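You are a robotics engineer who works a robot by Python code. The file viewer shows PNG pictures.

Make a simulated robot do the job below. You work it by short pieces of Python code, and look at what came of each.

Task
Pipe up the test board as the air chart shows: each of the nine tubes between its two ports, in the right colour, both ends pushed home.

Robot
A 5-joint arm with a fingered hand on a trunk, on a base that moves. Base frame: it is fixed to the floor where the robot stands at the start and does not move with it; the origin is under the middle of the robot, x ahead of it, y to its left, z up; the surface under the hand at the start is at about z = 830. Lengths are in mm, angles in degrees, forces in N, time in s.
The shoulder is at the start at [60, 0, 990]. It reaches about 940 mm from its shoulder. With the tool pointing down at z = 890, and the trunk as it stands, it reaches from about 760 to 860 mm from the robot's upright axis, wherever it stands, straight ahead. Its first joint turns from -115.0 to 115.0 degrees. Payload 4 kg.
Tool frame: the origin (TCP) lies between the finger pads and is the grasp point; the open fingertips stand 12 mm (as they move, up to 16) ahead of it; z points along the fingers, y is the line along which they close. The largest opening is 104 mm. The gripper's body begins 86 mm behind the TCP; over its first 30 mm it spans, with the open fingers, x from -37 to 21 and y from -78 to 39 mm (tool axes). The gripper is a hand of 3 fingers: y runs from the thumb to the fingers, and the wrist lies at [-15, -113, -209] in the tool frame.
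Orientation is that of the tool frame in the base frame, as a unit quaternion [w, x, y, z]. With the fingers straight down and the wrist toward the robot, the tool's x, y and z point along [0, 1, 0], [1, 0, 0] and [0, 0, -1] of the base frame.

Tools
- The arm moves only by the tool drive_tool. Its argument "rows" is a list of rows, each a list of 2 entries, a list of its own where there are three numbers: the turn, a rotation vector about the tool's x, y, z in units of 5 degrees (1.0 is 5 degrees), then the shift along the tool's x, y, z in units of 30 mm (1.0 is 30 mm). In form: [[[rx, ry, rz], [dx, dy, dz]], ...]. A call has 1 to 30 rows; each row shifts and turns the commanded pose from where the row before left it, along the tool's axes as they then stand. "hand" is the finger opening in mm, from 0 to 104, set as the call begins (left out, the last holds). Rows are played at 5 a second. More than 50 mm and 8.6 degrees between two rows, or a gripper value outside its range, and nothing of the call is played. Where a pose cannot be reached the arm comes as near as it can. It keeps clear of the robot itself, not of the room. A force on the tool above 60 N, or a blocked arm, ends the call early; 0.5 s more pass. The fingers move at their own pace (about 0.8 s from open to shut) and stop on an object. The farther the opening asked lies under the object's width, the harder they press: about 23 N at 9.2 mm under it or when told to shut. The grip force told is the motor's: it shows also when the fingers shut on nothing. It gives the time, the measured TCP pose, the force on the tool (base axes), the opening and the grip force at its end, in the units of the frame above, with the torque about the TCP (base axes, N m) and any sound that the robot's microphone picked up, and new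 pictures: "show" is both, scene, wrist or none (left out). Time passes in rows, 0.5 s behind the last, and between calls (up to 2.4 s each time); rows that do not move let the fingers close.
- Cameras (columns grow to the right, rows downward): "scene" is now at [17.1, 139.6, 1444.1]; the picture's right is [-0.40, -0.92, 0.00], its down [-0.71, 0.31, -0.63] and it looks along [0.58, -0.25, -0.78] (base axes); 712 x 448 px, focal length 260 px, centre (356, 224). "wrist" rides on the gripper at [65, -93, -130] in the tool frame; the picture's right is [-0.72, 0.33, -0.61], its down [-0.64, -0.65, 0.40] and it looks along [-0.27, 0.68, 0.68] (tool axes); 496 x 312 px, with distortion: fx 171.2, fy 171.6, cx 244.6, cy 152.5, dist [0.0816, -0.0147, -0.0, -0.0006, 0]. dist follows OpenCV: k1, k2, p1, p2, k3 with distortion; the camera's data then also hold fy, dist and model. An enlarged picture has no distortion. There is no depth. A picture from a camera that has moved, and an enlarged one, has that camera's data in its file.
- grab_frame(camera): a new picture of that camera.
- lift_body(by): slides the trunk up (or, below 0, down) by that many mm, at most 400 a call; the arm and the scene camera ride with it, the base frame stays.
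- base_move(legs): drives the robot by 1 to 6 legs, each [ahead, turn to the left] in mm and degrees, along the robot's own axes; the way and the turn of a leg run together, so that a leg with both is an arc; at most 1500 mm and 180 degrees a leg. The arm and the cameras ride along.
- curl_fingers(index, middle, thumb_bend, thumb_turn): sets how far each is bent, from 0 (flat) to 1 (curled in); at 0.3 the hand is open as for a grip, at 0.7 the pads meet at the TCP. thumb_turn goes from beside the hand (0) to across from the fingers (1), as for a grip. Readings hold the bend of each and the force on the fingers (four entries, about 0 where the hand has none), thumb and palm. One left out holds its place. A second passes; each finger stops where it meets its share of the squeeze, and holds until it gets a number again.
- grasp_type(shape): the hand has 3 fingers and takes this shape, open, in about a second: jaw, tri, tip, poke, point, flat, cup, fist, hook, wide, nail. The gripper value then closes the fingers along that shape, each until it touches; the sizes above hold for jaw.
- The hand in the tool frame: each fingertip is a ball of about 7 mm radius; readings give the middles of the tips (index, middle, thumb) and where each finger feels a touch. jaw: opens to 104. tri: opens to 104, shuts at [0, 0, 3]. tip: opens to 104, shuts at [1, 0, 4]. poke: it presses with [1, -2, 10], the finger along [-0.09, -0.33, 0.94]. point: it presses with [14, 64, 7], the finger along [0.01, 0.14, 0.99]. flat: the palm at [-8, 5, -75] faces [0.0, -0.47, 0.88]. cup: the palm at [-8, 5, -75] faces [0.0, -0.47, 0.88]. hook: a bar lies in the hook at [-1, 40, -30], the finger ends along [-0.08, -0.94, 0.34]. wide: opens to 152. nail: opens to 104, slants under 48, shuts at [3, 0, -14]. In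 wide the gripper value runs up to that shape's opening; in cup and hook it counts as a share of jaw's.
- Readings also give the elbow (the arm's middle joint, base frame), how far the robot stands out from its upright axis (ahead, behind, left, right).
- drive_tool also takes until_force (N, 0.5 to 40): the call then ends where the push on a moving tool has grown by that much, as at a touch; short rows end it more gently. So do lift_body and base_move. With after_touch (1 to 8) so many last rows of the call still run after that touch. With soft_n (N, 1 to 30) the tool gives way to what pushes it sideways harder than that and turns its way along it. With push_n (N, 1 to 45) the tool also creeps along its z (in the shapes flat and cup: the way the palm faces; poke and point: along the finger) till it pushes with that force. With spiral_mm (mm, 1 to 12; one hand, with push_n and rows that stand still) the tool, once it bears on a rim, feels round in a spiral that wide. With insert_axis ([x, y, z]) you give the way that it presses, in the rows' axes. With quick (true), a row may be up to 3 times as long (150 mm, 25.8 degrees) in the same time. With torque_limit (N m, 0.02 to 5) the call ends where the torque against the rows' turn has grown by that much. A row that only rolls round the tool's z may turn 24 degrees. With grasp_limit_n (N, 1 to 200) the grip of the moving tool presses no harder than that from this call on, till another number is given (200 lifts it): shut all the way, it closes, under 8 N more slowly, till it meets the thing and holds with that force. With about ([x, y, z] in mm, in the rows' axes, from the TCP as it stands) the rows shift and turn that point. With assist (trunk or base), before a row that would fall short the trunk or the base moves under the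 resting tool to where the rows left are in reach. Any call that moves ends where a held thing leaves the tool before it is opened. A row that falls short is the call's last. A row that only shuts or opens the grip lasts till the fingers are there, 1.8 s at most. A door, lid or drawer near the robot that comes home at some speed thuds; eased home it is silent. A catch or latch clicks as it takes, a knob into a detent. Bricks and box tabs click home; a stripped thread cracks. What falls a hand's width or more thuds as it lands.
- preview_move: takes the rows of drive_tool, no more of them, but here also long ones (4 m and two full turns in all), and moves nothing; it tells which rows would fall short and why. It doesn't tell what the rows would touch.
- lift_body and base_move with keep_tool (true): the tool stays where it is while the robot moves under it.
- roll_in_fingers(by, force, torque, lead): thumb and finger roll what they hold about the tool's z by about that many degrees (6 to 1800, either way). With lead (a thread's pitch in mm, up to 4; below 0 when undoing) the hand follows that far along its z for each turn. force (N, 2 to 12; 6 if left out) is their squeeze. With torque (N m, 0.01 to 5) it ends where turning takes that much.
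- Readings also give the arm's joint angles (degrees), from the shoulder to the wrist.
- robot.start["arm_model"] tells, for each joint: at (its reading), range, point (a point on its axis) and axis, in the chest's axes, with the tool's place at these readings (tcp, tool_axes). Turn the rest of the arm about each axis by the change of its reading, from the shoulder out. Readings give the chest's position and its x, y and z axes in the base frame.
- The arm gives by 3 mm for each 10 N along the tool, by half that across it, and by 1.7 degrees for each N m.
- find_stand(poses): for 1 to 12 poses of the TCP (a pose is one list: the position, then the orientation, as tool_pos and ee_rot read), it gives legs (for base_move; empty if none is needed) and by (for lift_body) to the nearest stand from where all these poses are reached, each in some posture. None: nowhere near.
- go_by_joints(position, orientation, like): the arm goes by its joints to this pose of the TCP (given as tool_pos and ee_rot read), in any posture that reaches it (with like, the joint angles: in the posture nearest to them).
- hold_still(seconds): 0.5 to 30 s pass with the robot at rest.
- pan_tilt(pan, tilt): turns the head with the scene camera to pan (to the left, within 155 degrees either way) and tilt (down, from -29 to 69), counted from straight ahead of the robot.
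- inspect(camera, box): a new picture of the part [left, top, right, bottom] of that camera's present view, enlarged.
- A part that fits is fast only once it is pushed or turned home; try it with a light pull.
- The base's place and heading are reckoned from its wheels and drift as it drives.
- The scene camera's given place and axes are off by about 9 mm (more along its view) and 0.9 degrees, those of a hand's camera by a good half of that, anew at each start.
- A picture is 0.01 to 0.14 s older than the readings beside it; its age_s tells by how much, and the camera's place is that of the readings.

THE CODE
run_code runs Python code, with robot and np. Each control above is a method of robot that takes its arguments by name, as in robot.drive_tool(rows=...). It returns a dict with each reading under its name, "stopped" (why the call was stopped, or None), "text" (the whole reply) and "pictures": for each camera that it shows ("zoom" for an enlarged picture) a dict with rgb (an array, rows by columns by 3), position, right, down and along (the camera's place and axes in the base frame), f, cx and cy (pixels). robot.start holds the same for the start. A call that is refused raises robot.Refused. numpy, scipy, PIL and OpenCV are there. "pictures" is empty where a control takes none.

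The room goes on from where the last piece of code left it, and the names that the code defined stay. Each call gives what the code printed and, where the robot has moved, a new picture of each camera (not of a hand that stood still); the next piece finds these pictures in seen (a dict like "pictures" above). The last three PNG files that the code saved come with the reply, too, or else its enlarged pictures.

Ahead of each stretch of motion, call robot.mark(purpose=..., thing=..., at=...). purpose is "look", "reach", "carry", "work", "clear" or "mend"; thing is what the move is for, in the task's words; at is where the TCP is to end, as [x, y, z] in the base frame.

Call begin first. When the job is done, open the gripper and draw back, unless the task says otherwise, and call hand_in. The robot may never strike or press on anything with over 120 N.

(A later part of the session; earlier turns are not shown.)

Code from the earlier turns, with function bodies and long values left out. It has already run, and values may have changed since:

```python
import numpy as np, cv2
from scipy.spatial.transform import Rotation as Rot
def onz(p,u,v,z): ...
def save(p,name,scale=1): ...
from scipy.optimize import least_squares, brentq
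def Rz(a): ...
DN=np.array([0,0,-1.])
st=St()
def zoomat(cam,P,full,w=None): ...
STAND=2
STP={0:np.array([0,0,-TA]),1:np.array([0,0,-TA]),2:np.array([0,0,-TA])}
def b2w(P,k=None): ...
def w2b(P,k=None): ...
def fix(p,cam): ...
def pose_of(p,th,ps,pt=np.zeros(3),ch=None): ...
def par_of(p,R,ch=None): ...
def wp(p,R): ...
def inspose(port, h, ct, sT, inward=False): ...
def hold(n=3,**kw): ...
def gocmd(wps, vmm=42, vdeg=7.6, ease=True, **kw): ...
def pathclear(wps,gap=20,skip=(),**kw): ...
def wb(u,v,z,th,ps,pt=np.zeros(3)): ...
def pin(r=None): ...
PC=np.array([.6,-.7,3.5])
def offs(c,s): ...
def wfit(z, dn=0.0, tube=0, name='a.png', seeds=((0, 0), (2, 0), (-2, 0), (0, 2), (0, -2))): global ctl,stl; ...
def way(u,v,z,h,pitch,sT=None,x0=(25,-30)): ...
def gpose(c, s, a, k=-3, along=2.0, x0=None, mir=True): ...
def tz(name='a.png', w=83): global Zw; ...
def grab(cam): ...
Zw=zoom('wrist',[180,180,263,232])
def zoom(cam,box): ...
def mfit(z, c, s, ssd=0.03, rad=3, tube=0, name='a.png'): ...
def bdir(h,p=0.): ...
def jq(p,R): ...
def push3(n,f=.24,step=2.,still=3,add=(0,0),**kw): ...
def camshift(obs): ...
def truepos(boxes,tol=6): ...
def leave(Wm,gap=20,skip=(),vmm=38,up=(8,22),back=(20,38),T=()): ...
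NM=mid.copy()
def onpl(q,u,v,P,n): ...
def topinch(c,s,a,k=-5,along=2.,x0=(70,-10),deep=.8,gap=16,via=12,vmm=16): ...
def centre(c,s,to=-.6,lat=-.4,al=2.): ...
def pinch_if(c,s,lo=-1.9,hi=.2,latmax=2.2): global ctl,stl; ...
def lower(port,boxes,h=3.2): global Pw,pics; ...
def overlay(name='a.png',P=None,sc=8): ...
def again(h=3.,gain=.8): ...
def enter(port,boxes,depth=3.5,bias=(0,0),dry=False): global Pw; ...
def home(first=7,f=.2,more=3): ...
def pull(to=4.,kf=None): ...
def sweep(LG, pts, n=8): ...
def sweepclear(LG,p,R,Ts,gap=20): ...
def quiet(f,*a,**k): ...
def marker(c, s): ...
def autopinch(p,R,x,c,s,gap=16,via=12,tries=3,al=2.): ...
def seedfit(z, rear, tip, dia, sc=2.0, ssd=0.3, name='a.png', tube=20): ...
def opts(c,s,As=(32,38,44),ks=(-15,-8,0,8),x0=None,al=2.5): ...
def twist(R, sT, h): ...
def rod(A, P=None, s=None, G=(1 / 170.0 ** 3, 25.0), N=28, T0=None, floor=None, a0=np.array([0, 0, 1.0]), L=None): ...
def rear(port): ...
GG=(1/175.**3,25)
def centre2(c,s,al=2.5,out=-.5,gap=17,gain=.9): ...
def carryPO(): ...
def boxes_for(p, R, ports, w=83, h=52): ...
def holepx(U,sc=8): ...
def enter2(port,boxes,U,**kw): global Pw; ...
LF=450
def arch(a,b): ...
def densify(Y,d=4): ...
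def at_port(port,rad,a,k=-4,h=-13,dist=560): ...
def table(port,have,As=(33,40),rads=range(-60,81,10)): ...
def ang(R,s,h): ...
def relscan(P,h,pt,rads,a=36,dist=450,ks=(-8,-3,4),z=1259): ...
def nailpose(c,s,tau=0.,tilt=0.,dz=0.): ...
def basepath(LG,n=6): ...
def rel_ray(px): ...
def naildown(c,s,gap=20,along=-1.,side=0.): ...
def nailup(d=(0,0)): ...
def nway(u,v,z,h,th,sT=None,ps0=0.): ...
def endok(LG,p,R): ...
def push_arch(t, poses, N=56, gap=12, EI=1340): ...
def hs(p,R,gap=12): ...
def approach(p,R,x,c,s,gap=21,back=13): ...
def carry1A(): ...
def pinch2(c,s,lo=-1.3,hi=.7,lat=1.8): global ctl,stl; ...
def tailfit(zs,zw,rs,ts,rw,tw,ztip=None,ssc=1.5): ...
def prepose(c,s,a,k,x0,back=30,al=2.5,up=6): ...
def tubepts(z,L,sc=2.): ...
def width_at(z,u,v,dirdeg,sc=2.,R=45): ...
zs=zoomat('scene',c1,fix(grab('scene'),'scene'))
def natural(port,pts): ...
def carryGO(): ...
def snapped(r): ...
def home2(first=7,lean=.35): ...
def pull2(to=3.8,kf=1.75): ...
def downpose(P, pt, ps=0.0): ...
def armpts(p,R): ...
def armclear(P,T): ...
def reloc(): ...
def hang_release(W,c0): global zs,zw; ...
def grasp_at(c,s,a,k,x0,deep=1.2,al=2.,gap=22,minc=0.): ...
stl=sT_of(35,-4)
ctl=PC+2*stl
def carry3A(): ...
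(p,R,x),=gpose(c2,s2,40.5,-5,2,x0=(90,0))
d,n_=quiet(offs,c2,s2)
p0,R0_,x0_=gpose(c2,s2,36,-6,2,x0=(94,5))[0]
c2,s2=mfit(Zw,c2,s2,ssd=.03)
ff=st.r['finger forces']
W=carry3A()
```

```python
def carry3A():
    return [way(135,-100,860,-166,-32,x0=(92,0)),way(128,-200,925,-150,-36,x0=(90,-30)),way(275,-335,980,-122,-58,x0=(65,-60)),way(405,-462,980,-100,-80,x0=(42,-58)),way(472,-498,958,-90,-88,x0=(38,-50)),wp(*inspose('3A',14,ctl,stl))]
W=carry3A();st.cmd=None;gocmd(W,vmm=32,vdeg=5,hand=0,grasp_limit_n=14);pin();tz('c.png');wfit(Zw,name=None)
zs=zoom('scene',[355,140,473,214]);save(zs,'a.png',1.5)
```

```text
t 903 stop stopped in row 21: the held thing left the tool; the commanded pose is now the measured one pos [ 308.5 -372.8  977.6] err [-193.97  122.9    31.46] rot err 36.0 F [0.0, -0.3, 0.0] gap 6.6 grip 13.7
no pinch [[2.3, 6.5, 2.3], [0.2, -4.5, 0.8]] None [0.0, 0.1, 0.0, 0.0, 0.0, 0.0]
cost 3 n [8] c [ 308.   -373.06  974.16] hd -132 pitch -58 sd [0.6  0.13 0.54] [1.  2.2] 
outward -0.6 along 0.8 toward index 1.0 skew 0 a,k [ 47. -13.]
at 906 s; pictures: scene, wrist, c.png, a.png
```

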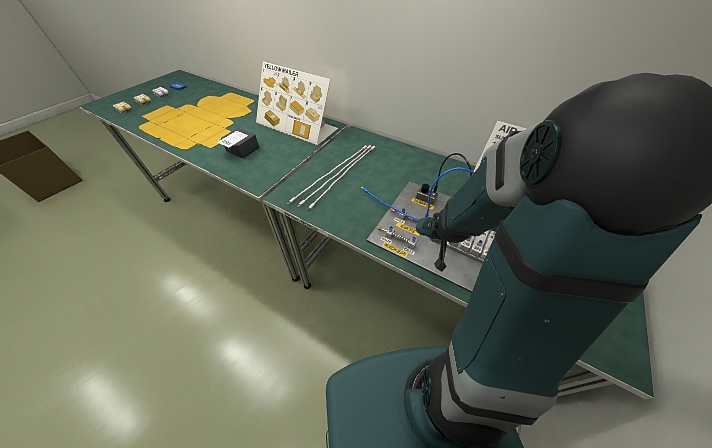

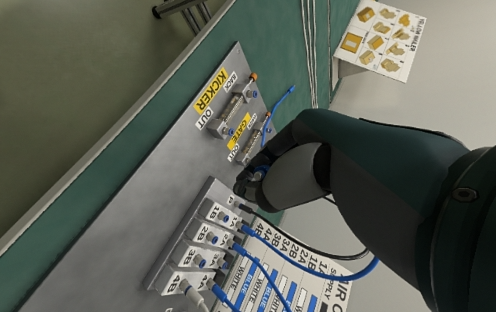

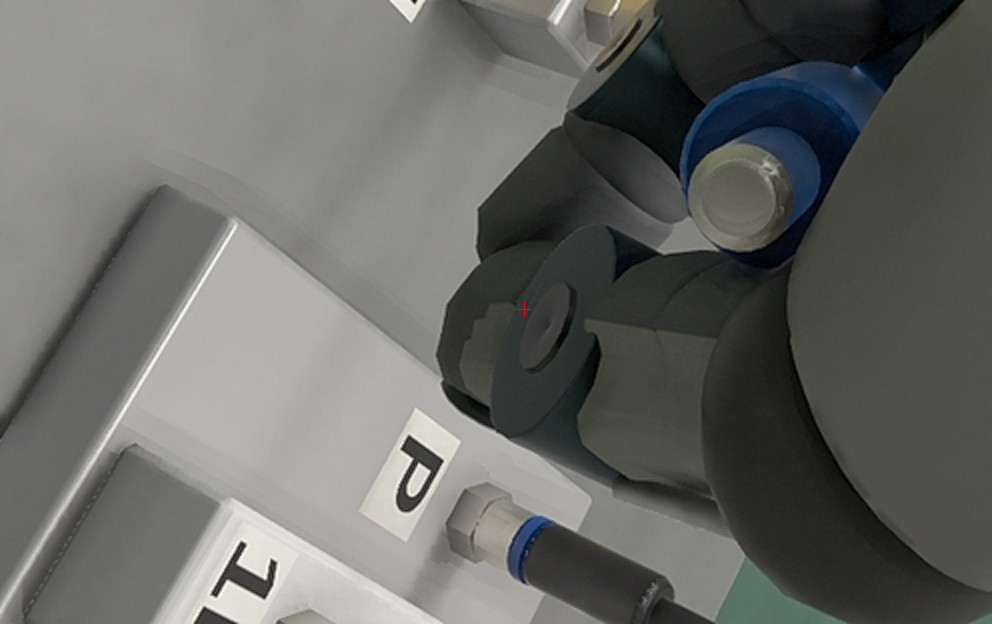

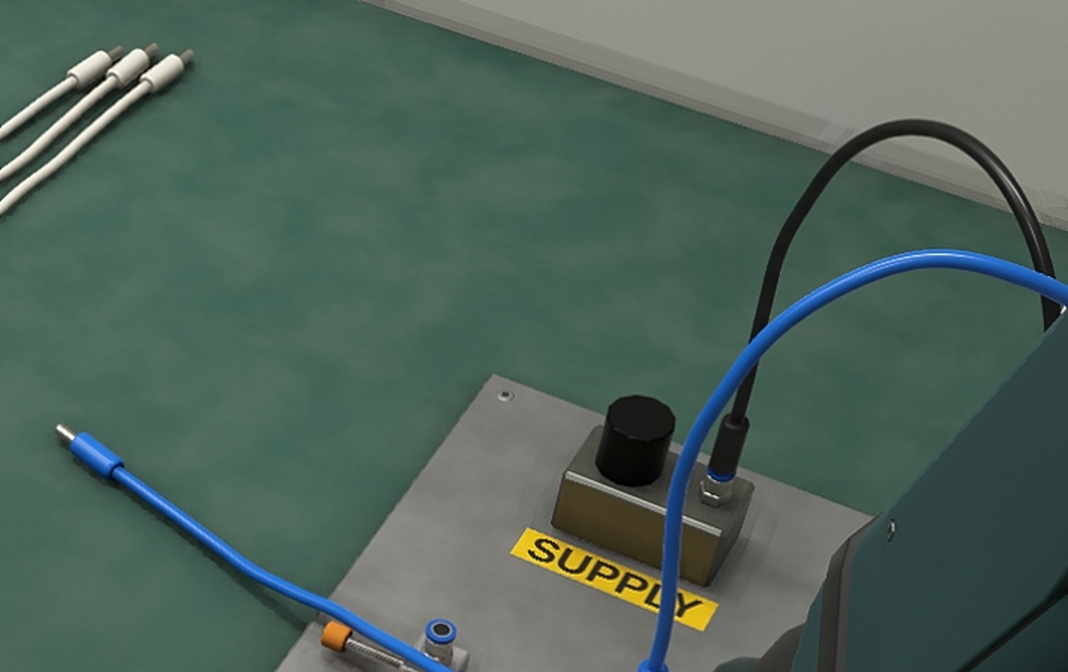

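```python
qs=fix(zs,'scene');print('far end',b2w(onz(qs,95/1.5,456/1.5,838)),'hand',b2w(st.p),np.round(par_of(st.p,st.R)),'gravity in tool',st.R.T@DN)
Rn=st.R.copy()
def near_or(u,v,z,yaw,x0):
    P=w2b(np.array([u,v,z],float));Rt=Rz(yaw)@Rn
    so=least_squares(lambda x:np.r_[Rot.from_matrix(Rt.T@pose_of(P,*x)[1]).as_rotvec(),1.5*(pose_of(P,*x)[1].T@DN-Rn.T@DN)],x0);R=pose_of(P,*so.x)[1];print(so.x.round(),'diff %.0f'%np.degrees(Rot.from_matrix(Rt.T@R).magnitude()),(R.T@DN).round(2));return np.r_[P,so.x]
W=[near_or(268,-305,985,-8,(60,-50)),near_or(200,-240,945,-20,(65,-30)),near_or(170,-218,870,-24,(70,-20)),near_or(166,-214,812,-24,(70,-20))]
st.cmd=None;P=pathclear(W,4,vmm=22,vdeg=4)
```

```text
far end [527.99 -28.94 838.  ] hand [ 327.35 -389.    977.6 ] [ 53. -66.] gravity in tool [0.55 0.28 0.78]
[ 54. -56.] diff 15 [0.49 0.22 0.84]
[ 56. -42.] diff 31 [0.37 0.17 0.91]
[ 58. -36.] diff 36 [0.31 0.17 0.93]
[ 58. -36.] diff 36 [0.31 0.17 0.94]
n 18 all ok True qmin [-15.   6.   0. 139.   0. -31. -65.] qmax [ 16.  40.   0. 145.   0.  -7. -36.]
[100.2, 101.1, 103.6, 108.6, 117.1, 127.9, 134.9, 129.8, 124.4, 119.0, 112.5, 105.5, 99.5, 94.7, 91.1, 91.1, 89.3, 88.5]
at 906 s; pictures: none, as the robot has not moved
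```

```python
W=[near_or(275,-300,990,-5,(60,-50)),near_or(222,-268,955,-12,(65,-30)),near_or(182,-296,875,-16,(70,-20)),near_or(180,-300,825,-16,(70,-20))]
for w,th in zip(W,(58,66,74,78)): w[3]=th
st.cmd=None;P=pathclear(W,4,vmm=20,vdeg=4)
robot.mark(purpose='mend',thing='blue tube for 3A–KICKER OUT, back to the bench edge',at=W[-1][:3].round().tolist())
gocmd(W,vmm=20,vdeg=4);tz('b.png');zs=zoom('scene',[330,180,448,254]);save(zs,'a.png',1.5)
```

```text
[ 53. -57.] diff 13 [0.5  0.22 0.84]
[ 55. -49.] diff 23 [0.44 0.19 0.88]
[ 55. -46.] diff 26 [0.41 0.18 0.89]
[ 55. -47.] diff 26 [0.41 0.18 0.89]
n 18 all ok True qmin [ -6.   7.   0. 137.   0.  -8. -65.] qmax [ 16.  34.   0. 143.   0.   5. -46.]
[100.1, 100.4, 102.1, 105.6, 112.2, 121.9, 130.3, 130.4, 121.6, 112.5, 104.5, 97.8, 92.3, 87.0, 81.4, 76.4, 72.3, 71.3]
t 910 stop None pos [ 164.3 -275.8  826.5] err [-0.85  1.69  1.5 ] rot err 0.2 F [0.5, 0.7, 0.2] gap 0.0 grip 14.1
at 910 s; pictures: scene, wrist, b.png, a.png
```

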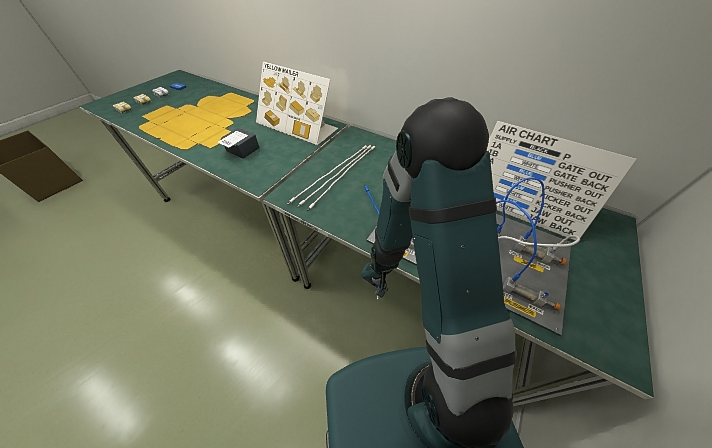

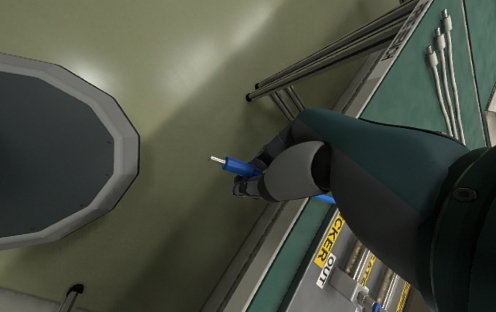

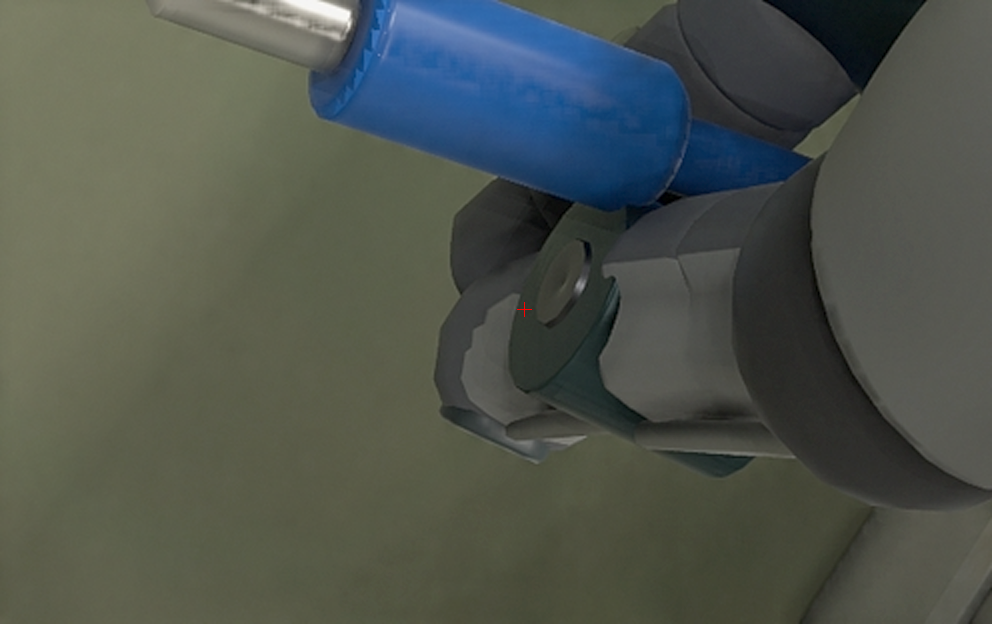

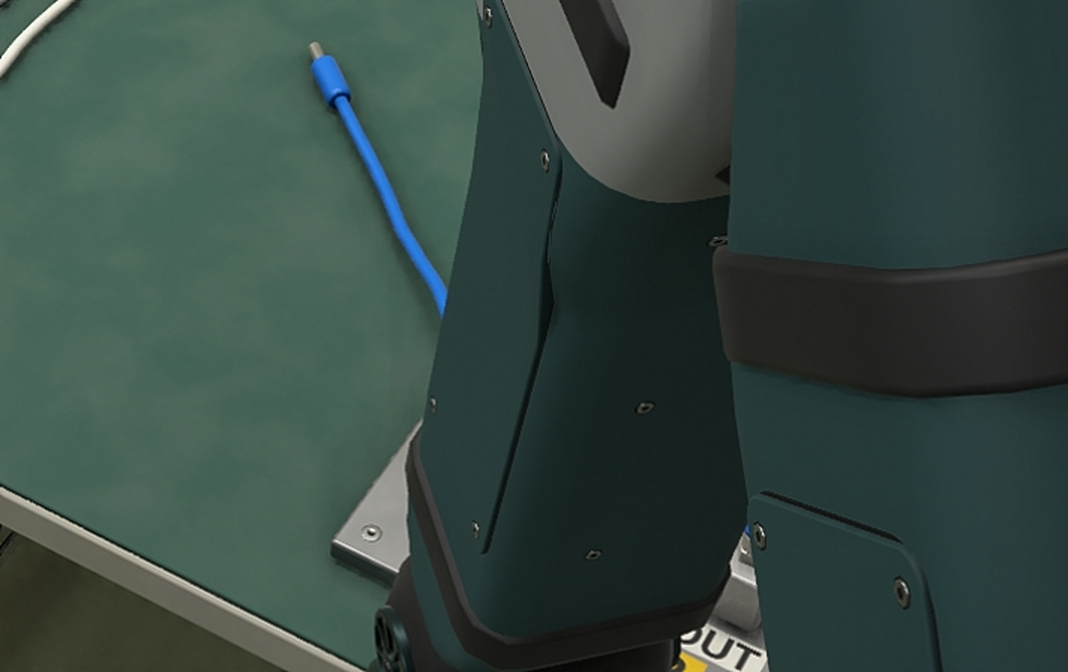

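```python
import time
S=grab('scene');save(S,'a.png',2);Wf=grab('wrist');save(Wf,'b.png',2)
print(st.p,b2w(st.p),st.q)
```

```text
[ 164.3 -275.8  826.5] [ 179.08 -298.35  826.5 ] [ -5.7  34.4   0.  137.3   0.   -3.8 -46. ]
at 913 s; pictures: a.png, b.png
```

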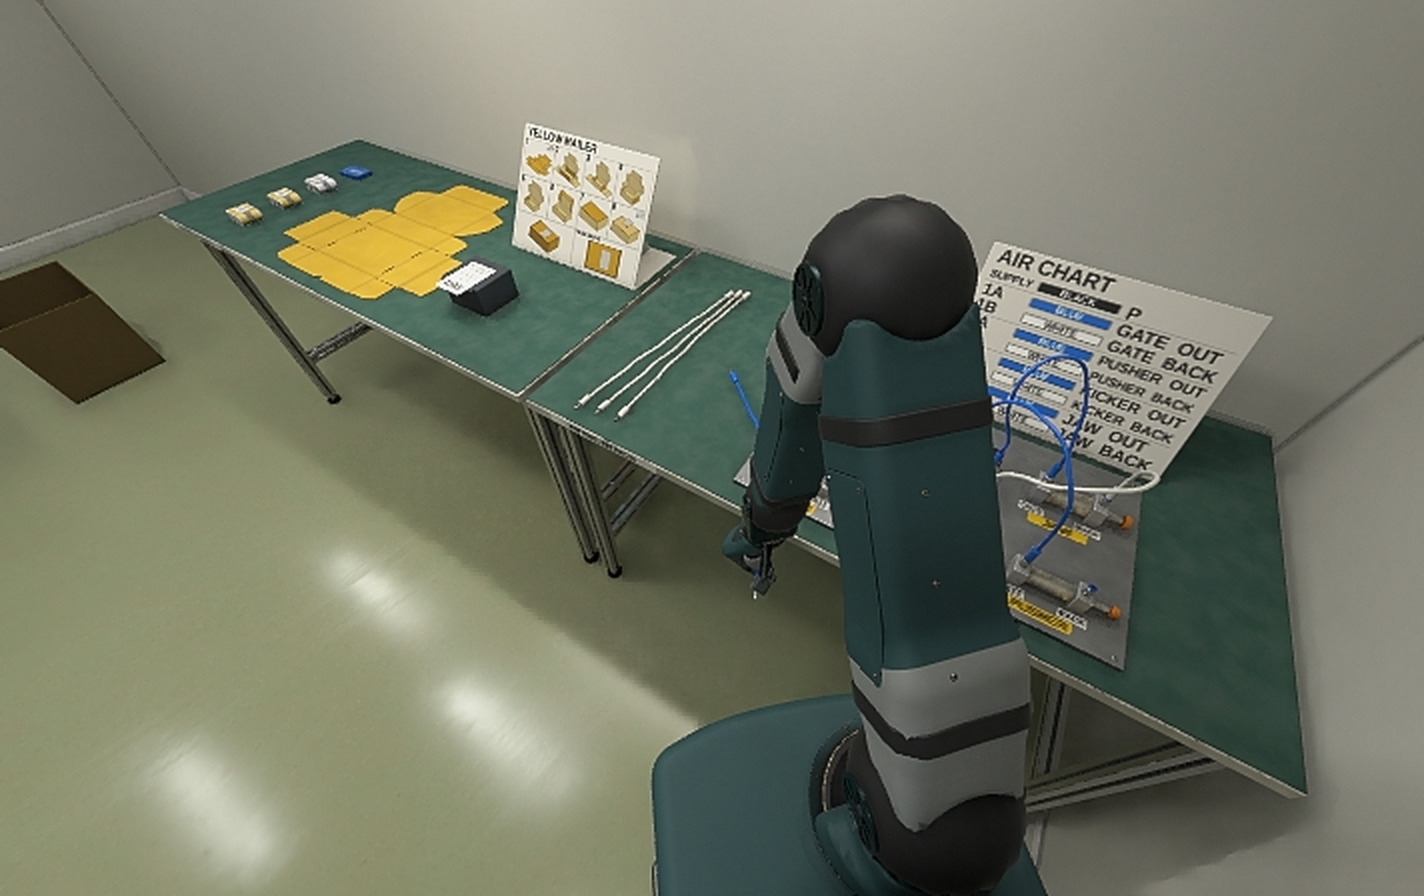

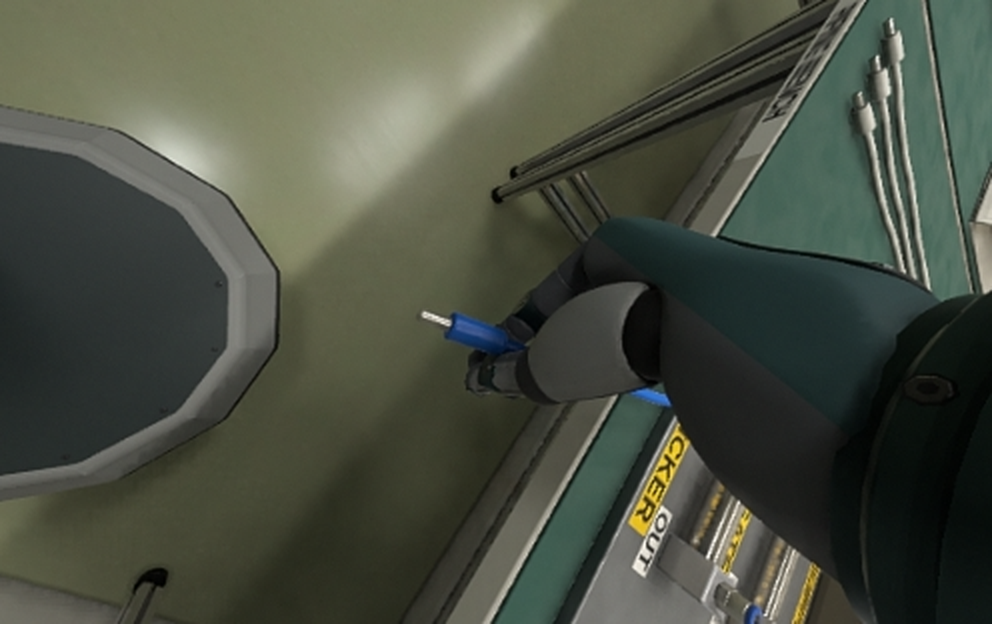

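```python
zw=zoom('wrist',[196,140,279,192]);save(zw,'b.png',2)
zs=zoom('scene',[335,170,475,310]);save(zs,'c.png',1.5)
print(GG,LF,PC,NM)
```

```text
(1.8658892128279885e-07, 25) 450 [ 0.6 -0.7  3.5] [  2.45  -1.7  -14.85]
        with contextlib.redirect_stdout(io.StringIO()): c,s,kv=refine({'wrist':z},c0+dd*.4+s0*(dd@s0)*.6,s1,tube=tube,prior=pc,uprior=pline(),name=None,rng=(1.3,.8,.45))
        sc=edgescore(z,c,s,tube,'wrist')
        if best is None or sc>best[0]: best=(sc,c,s)
    c,s,kv=refine({'wrist':z},best[1],best[2],tube=tube,prior=pc,uprior=pline(),name=name,rng=(.45,))
    ctl=st.R.T@(c-st.p);stl=st.R.T@s;offs(c,s);return c,s
at 916 s; pictures: b.png, c.png
```

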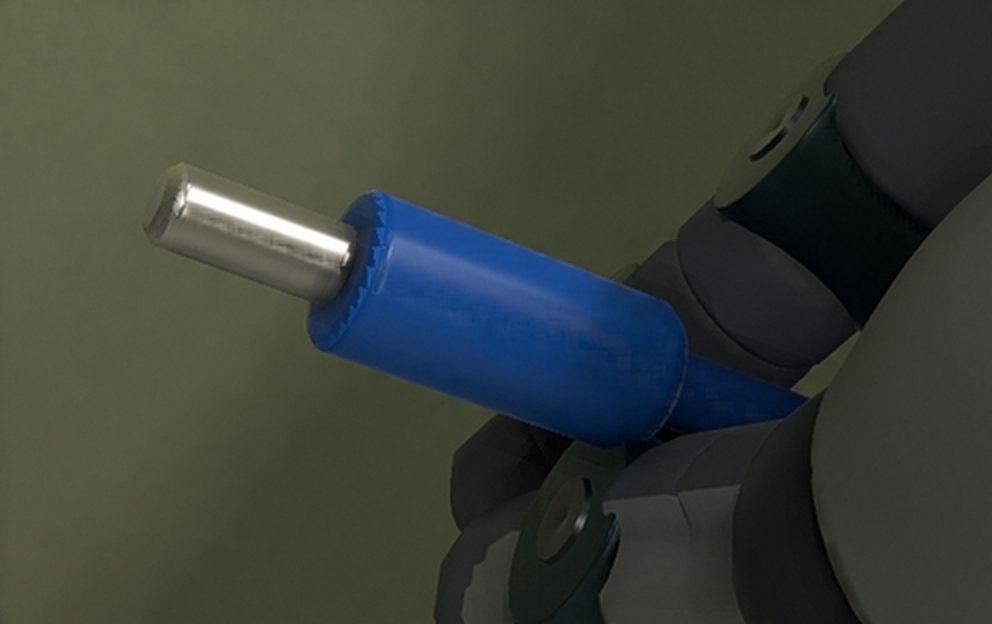

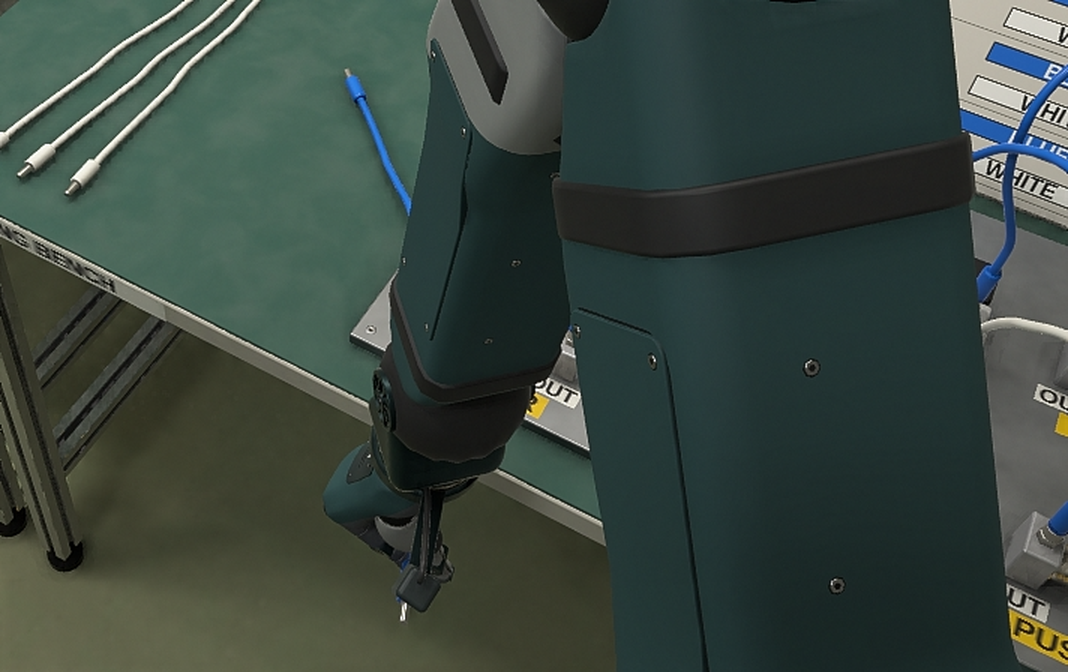

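```python
c,s=seedfit(zw,(648,366),(163,205),160,tube=0)
print('tool',st.R.T@(c-st.p),st.R.T@s)
for pt,z_ in((-35,785),(-45,770),(-55,755)):
    print(pt);opts(w2b(np.array([185,-300,z_])),bdir(-145,pt),As=(38,),ks=(-8,0,8))
```

```text
cost 13 n [40] c [ 139.45 -269.47  844.82] hd -163 pitch -44 sd [0.38 0.14 0.75] [0.5 1.4] 
score 58 board [ 153.98 -293.1   844.82] hd -160 pitch -44
outward -33.0 along 0.2 toward index 5.7 skew 31 a,k [51.  4.]
tool [ 21.96  -5.46 -21.93] [0.78 0.08 0.63]
-35
38 -8 [ 88. -38.] (True, [-4, 44, 126, 8, -38]) (72.8, 49.7, [-12.0, 33.0, -72.0])
38 0 [ 94. -42.] (True, [-5, 46, 121, 17, -42]) (70.5, 50.4, [-4.0, 13.0, -90.0])
38 8 [100. -48.] (True, [-5, 49, 116, 26, -48]) (68.1, 49.9, [-6.0, 1.0, -97.0])
-45
38 -8 [ 78. -39.] (True, [-4, 45, 133, -10, -39]) (76.8, 57.4, [-11.0, 32.0, -56.0])
38 0 [ 84. -44.] (True, [-5, 46, 128, 0, -44]) (74.4, 59.5, [-4.0, 13.0, -90.0])
38 8 [ 90. -49.] (True, [-5, 47, 124, 9, -49]) (71.9, 59.2, [-6.0, 1.0, -97.0])
-55
38 -8 [ 67. -40.] (True, [-4, 48, 138, -29, -40]) (83.5, 64.2, [-11.0, 31.0, -48.0])
38 0 [ 74. -45.] (True, [-5, 47, 135, -18, -45]) (81.0, 67.4, [-11.0, 32.0, -56.0])
38 8 [ 80. -51.] (True, [-6, 48, 131, -8, -51]) (78.4, 70.2, [-8.0, -12.0, -105.0])
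38 8 [170. 118.] (True, [2, 90, 58, 112, 118]) (74.6, -80.5, [68.0, -100.0, -137.0])
at 916 s; pictures: a.png
```

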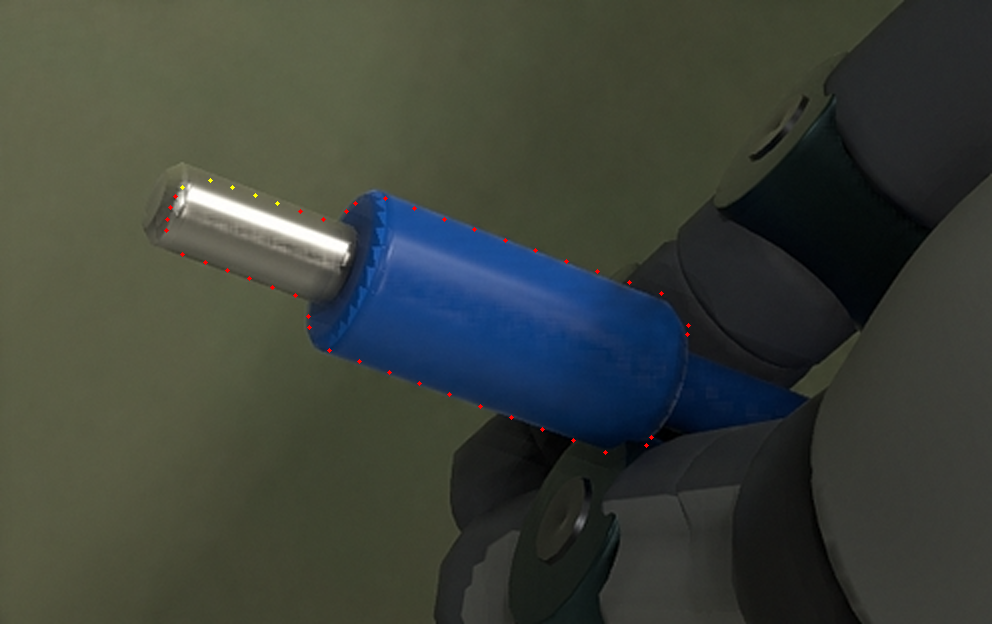

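```python
print('tool axes in board',(Rz(STP[STAND][2])@st.R).T.round(2))
W=[wb(184,-297,790,80,-44)]
P=pathclear(W,12,vmm=18);print([jq(*x) for x in P[-1:]])
robot.mark(purpose='mend',thing='blue tube for 3A',at=W[-1][:3].round().tolist())
r=gocmd(W,vmm=16,vdeg=4);print(r['stopped'],r['wrist_force'])
hold(3,hand=36)
Wf=grab('wrist');save(Wf,'b.png',2)
```

```text
tool axes in board [[-0.99 -0.02 -0.15]
 [ 0.06  0.88 -0.47]
 [ 0.14 -0.48 -0.87]]
n 4 all ok True qmin [ -5.  36.   0. 133.   0.  -5. -46.] qmax [ -5.  42.   0. 136.   0.  -4. -44.]
[69.6, 67.4, 65.2, 64.4]
[(True, [-5, 42, 133, -5, -44])]
t 917 stop None pos [ 168.3 -272.4  790.2] err [-0.98  2.27  0.2 ] rot err 0.3 F [-0.3, -0.2, 0.2] gap 0.0 grip 14.3
None [-0.3, -0.2, 0.2]
t 919 None gap 36.3 grip 0.1 [0.1, 0.0, 0.0, 0.0, 0.0, 0.1] [[0.4, 26.0, 3.8], [-9.3, -3.7, -47.0], [-0.4, -25.4, 3.6]] None [0.04, -0.04, -0.18]
at 919 s; pictures: scene, wrist, b.png
```

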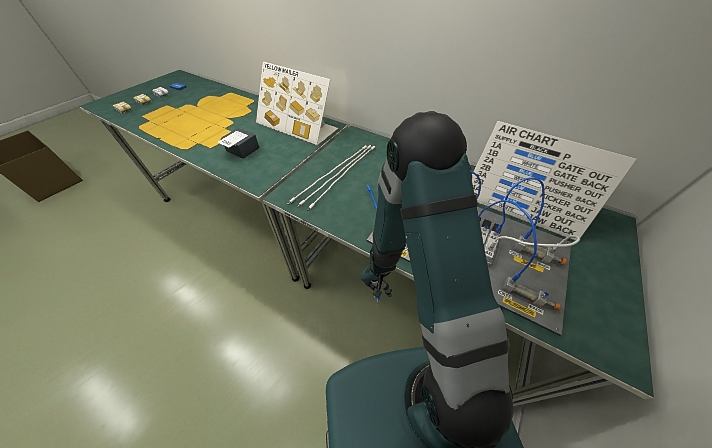

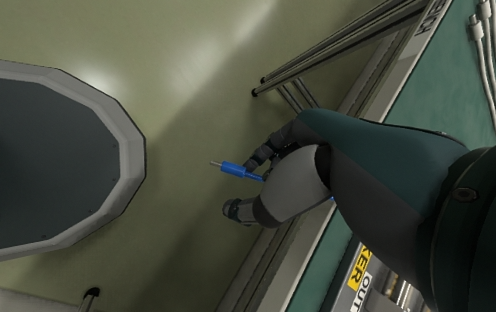

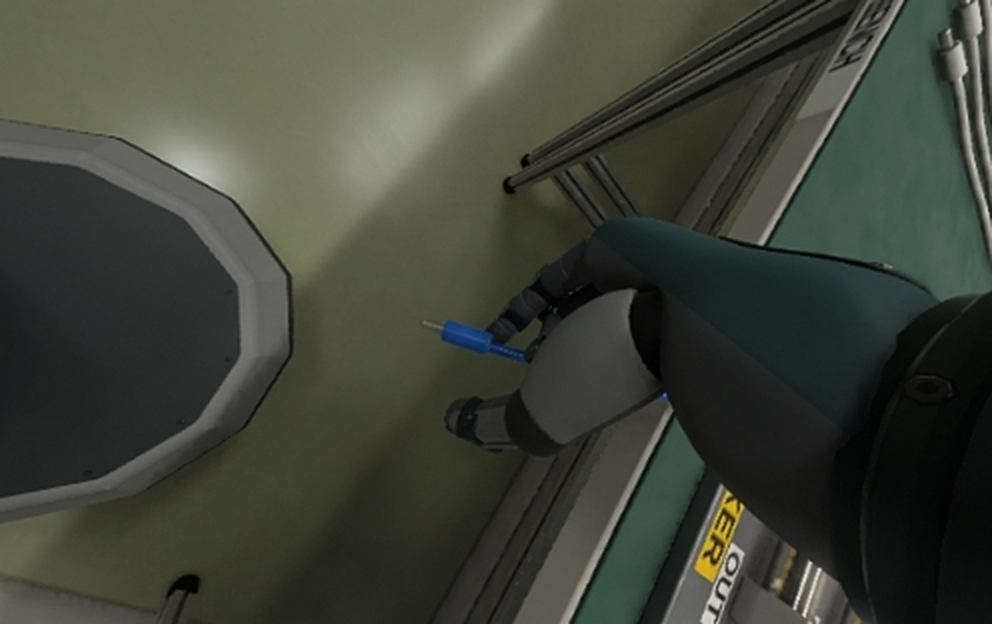

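```python
zw=zoom('wrist',[196,140,279,192]);save(zw,'b.png',2)
zs=zoomat('scene',st.p,fix(grab('scene'),'scene'));save(zs,'c.png',1.5)
```

```text
at 922 s; pictures: b.png, c.png
```

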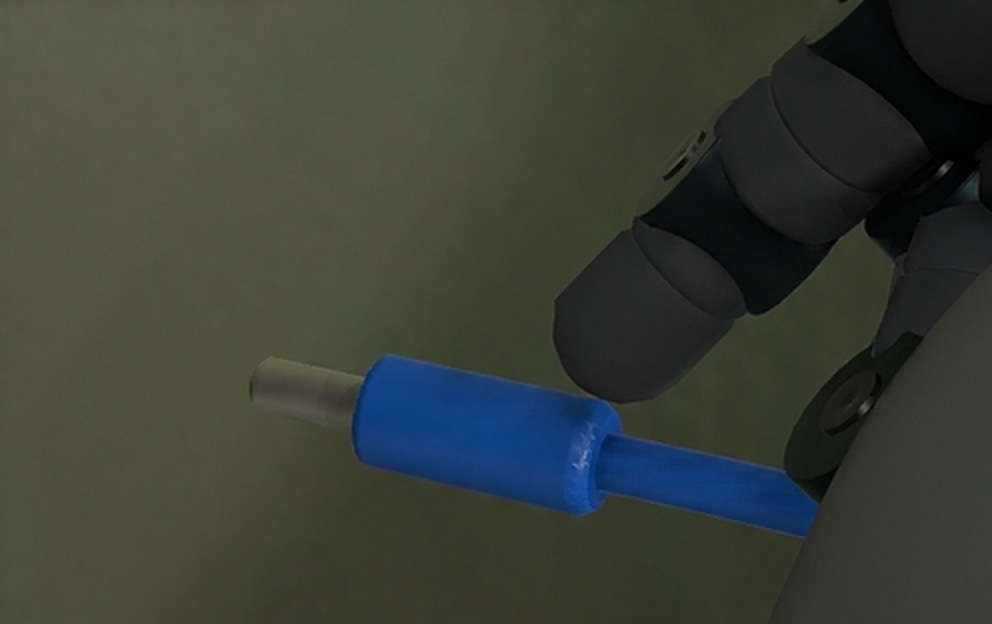

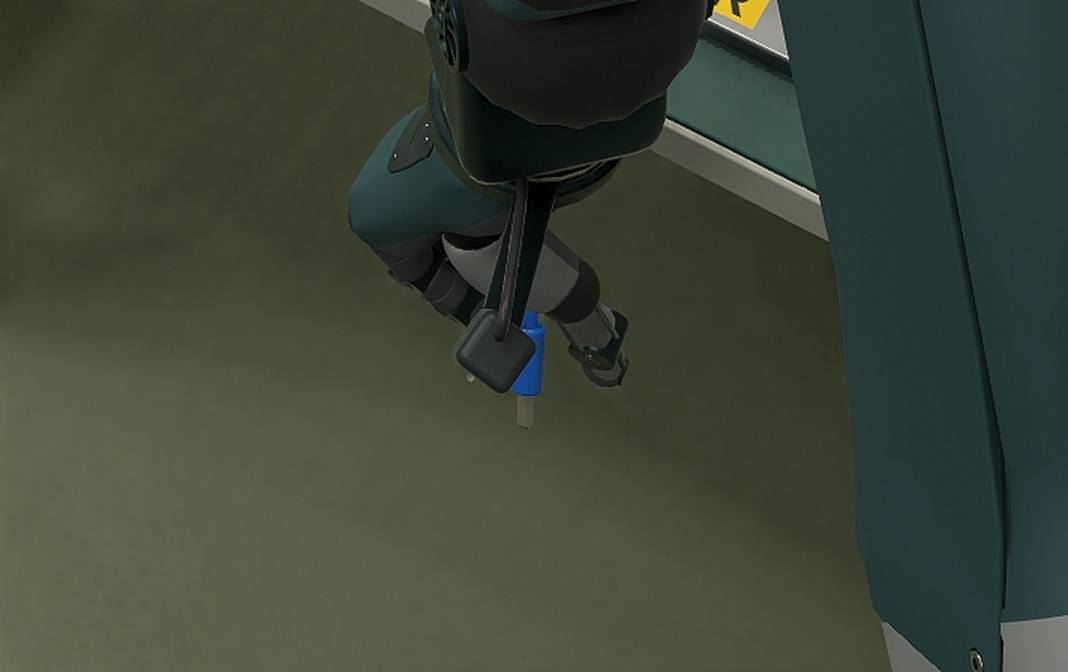

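```python
c,s=seedfit(zw,(595,460),(252,386),113,tube=18)
print('tool',st.R.T@(c-st.p),st.R.T@s, par_of(st.p,st.R))
opts(c,s,As=(36,40),ks=(-8,-3,3),x0=(85,-40))
```

```text
cost 5 n [61] c [ 176.26 -265.86  753.  ] hd -154 pitch -46 sd [0.41 0.09 0.8 ] [0.2 1.4] 
score 102 board [ 190.59 -287.89  753.  ] hd -152 pitch -46
outward 20.2 along 16.7 toward index 25.4 skew 2 a,k [43.  1.]
tool [-2.88 24.8  28.99] [0.69 0.02 0.73] (np.float64(80.17986164726906), np.float64(-43.50800238826753))
36 -8 [ 78. -31.] (True, [-4, 48, 129, -9, -31]) (77.3, 42.5, [-12.0, 33.0, -72.0])
36 -3 [ 82. -34.] (True, [-4, 49, 126, -3, -34]) (75.7, 42.8, [-6.0, 1.0, -97.0])
36 3 [ 87. -37.] (True, [-5, 50, 122, 5, -37]) (73.9, 41.1, [-6.0, 1.0, -97.0])
40 -8 [ 75. -35.] (True, [-4, 48, 131, -14, -35]) (77.4, 49.1, [-12.0, 33.0, -72.0])
40 -3 [ 79. -38.] (True, [-5, 48, 128, -7, -38]) (75.8, 50.1, [-12.0, 33.0, -72.0])
40 3 [ 84. -41.] (True, [-5, 49, 125, 0, -41]) (74.0, 49.0, [-6.0, 1.0, -97.0])
at 922 s; pictures: a.png
```

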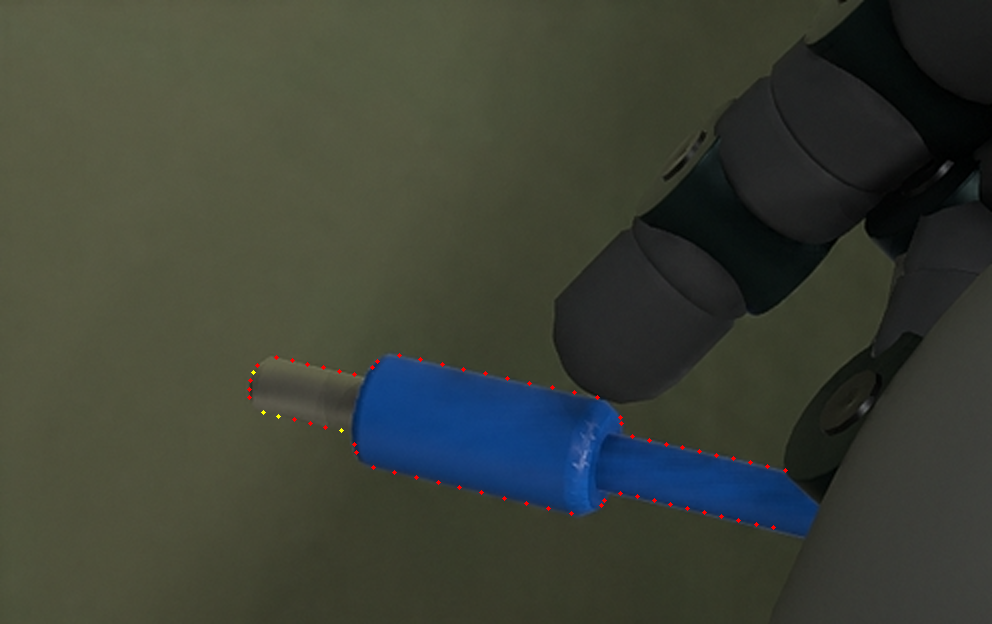

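```python
robot.mark(purpose='reach',thing='blue tube end for 3A',at=c.round().tolist())
c,s=grasp_at(c,s,39,-3,(79,-38),deep=.4,gap=22,minc=5)
```

```text
[ 80.05 -36.84] (75.9, 48.3, [-6.0, 1.0, -97.0]) (True, [-5, 49, 128, -6, -37])
t 924 stop None pos [ 177.6 -262.9  757.6] err [-1.37  1.47  0.53] rot err 0.1 F [0.8, 0.1, 0.7] gap 19.9 grip 0.1
t 924 None gap 19.9 grip 0.0 [0.0, 0.1, 0.0, 0.0, 0.0, 0.0] [[-0.2, 17.4, 3.4], [-9.3, -3.7, -47.0], [0.1, -17.9, 3.4]] None [-0.19, -0.31, -0.28]
cost 2 n [37] c [ 176.1  -266.    752.16] hd -154 pitch -46 sd [0.45 0.06 0.95] [0.2 1.3] 
score 52
outward 1.0 along 2.7 toward index 0.3 skew -3 a,k [39. -3.]
mark -0.0
at 924 s; pictures: scene, wrist, b.png, a.png
```

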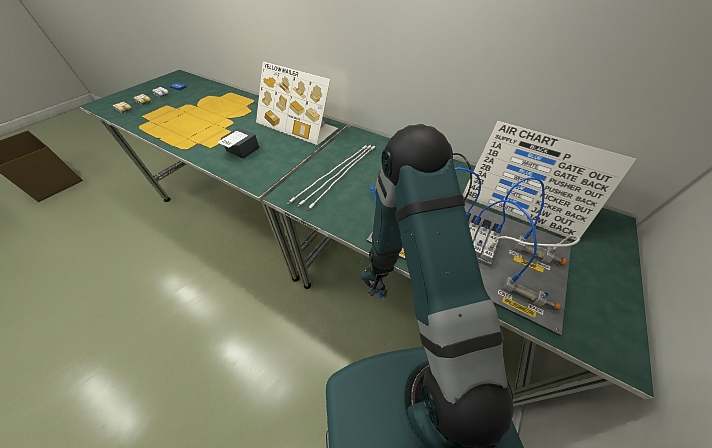

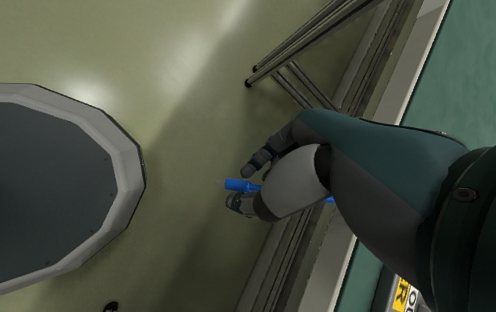

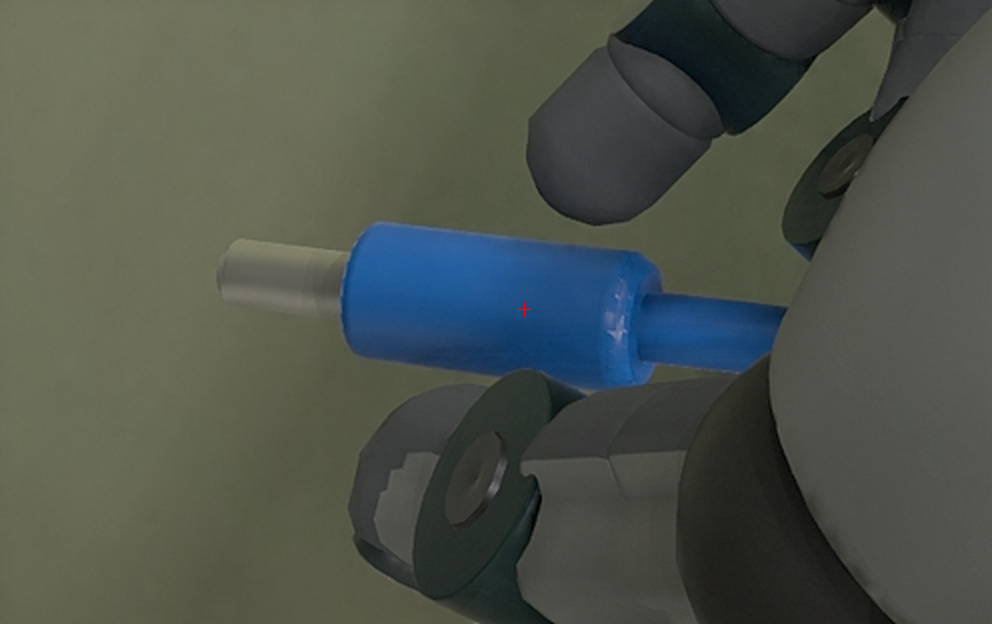

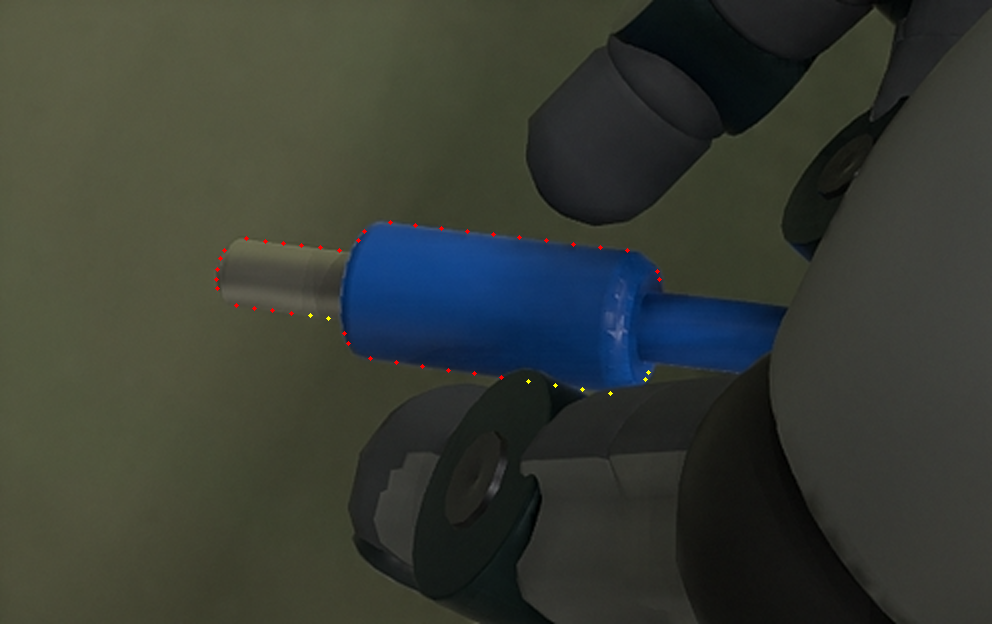

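```python
c,s=centre2(c,s,al=2.5,out=-.1,gap=17,gain=.9)
ok=pinch2(c,s,lo=-1.0,hi=.5,lat=1.8);print(ok)
```

```text
move [ 0.74 -0.15 -0.72]
cost 2 n [33] c [ 176.54 -265.18  750.74] hd -154 pitch -47 sd [0.59 0.07 1.23] [0.2 1.3] 
score 51
outward 0.8 along 2.0 toward index 0.7 skew -3 a,k [38. -2.]
mark -1.0
not centred
False
at 925 s; pictures: scene, wrist, b.png, a.png
```

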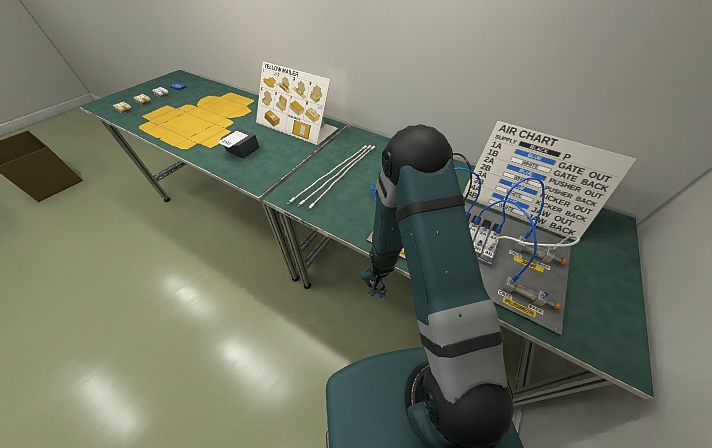

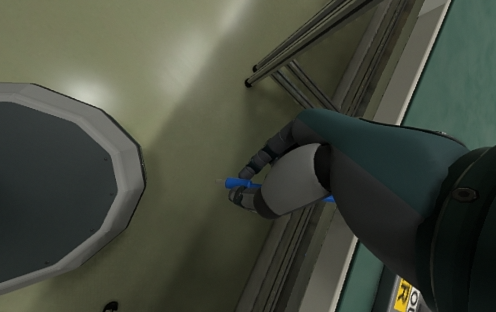

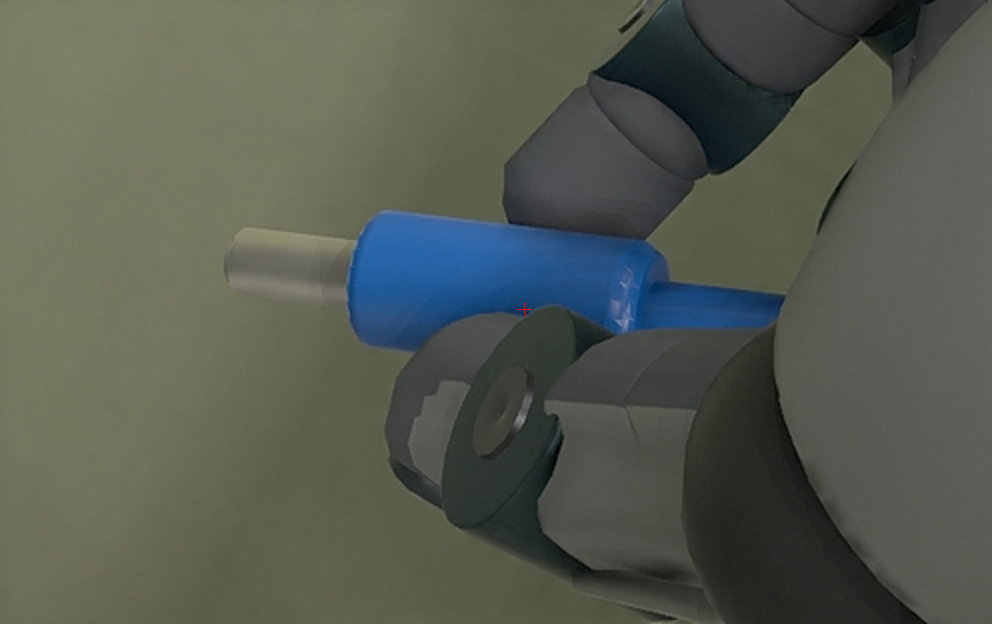

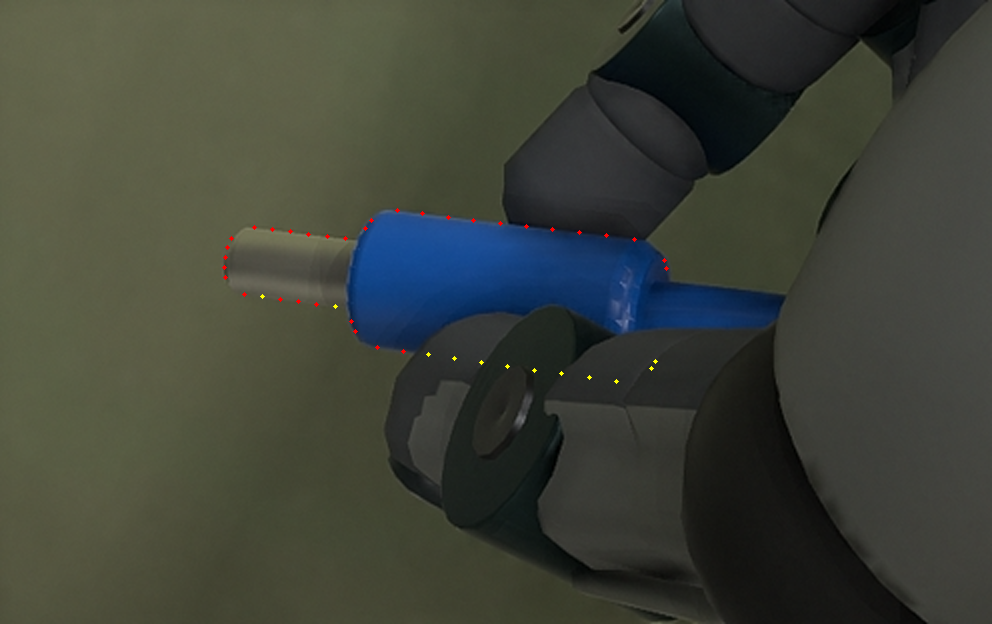

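```python
q=fix(Zw,'wrist');d=c-q['position'];d/=np.linalg.norm(d);cav=np.array([176.25,-265.8,752.2]);c2=c+d*((cav-c)@d);print(c2,c2-cav);offs(c2,s)
ok=pinch2(c2,s,lo=-1.0,hi=.5,lat=1.8);print(ok)
```

```text
[ 175.87 -265.2   752.01] [-0.38  0.6  -0.19]
outward -0.3 along 1.5 toward index -0.0 skew -3 a,k [38. -2.]
t 926 None gap 11.3 grip 12.4 [9.5, 0.1, 0.1, 0.0, 9.6, 0.1] [[1.8, 11.2, 2.8], [-8.5, -1.9, -58.8], [-0.2, -9.1, 2.0]] [[1.2, 7.1, 2.9], None, [-0.1, -5.0, 2.5]] [0.19, -0.21, 0.04]
t 926.3 F 9.5 9.6 tips [ 1.8 11.2  2.8] [-0.2 -9.1  2. ] dist 20.4 axis pt [0.22 1.06 3.1 ] bias [-0.66  0.02  0.8 ]
cost 4 n [32] c [ 176.5  -265.19  751.41] hd -153 pitch -46 sd [0.34 0.06 0.69] [0.2 2. ] 
outward 0.4 along 1.8 toward index 0.2 skew 2 a,k [38. -3.]
False
at 926 s; pictures: scene, wrist, b.png
```

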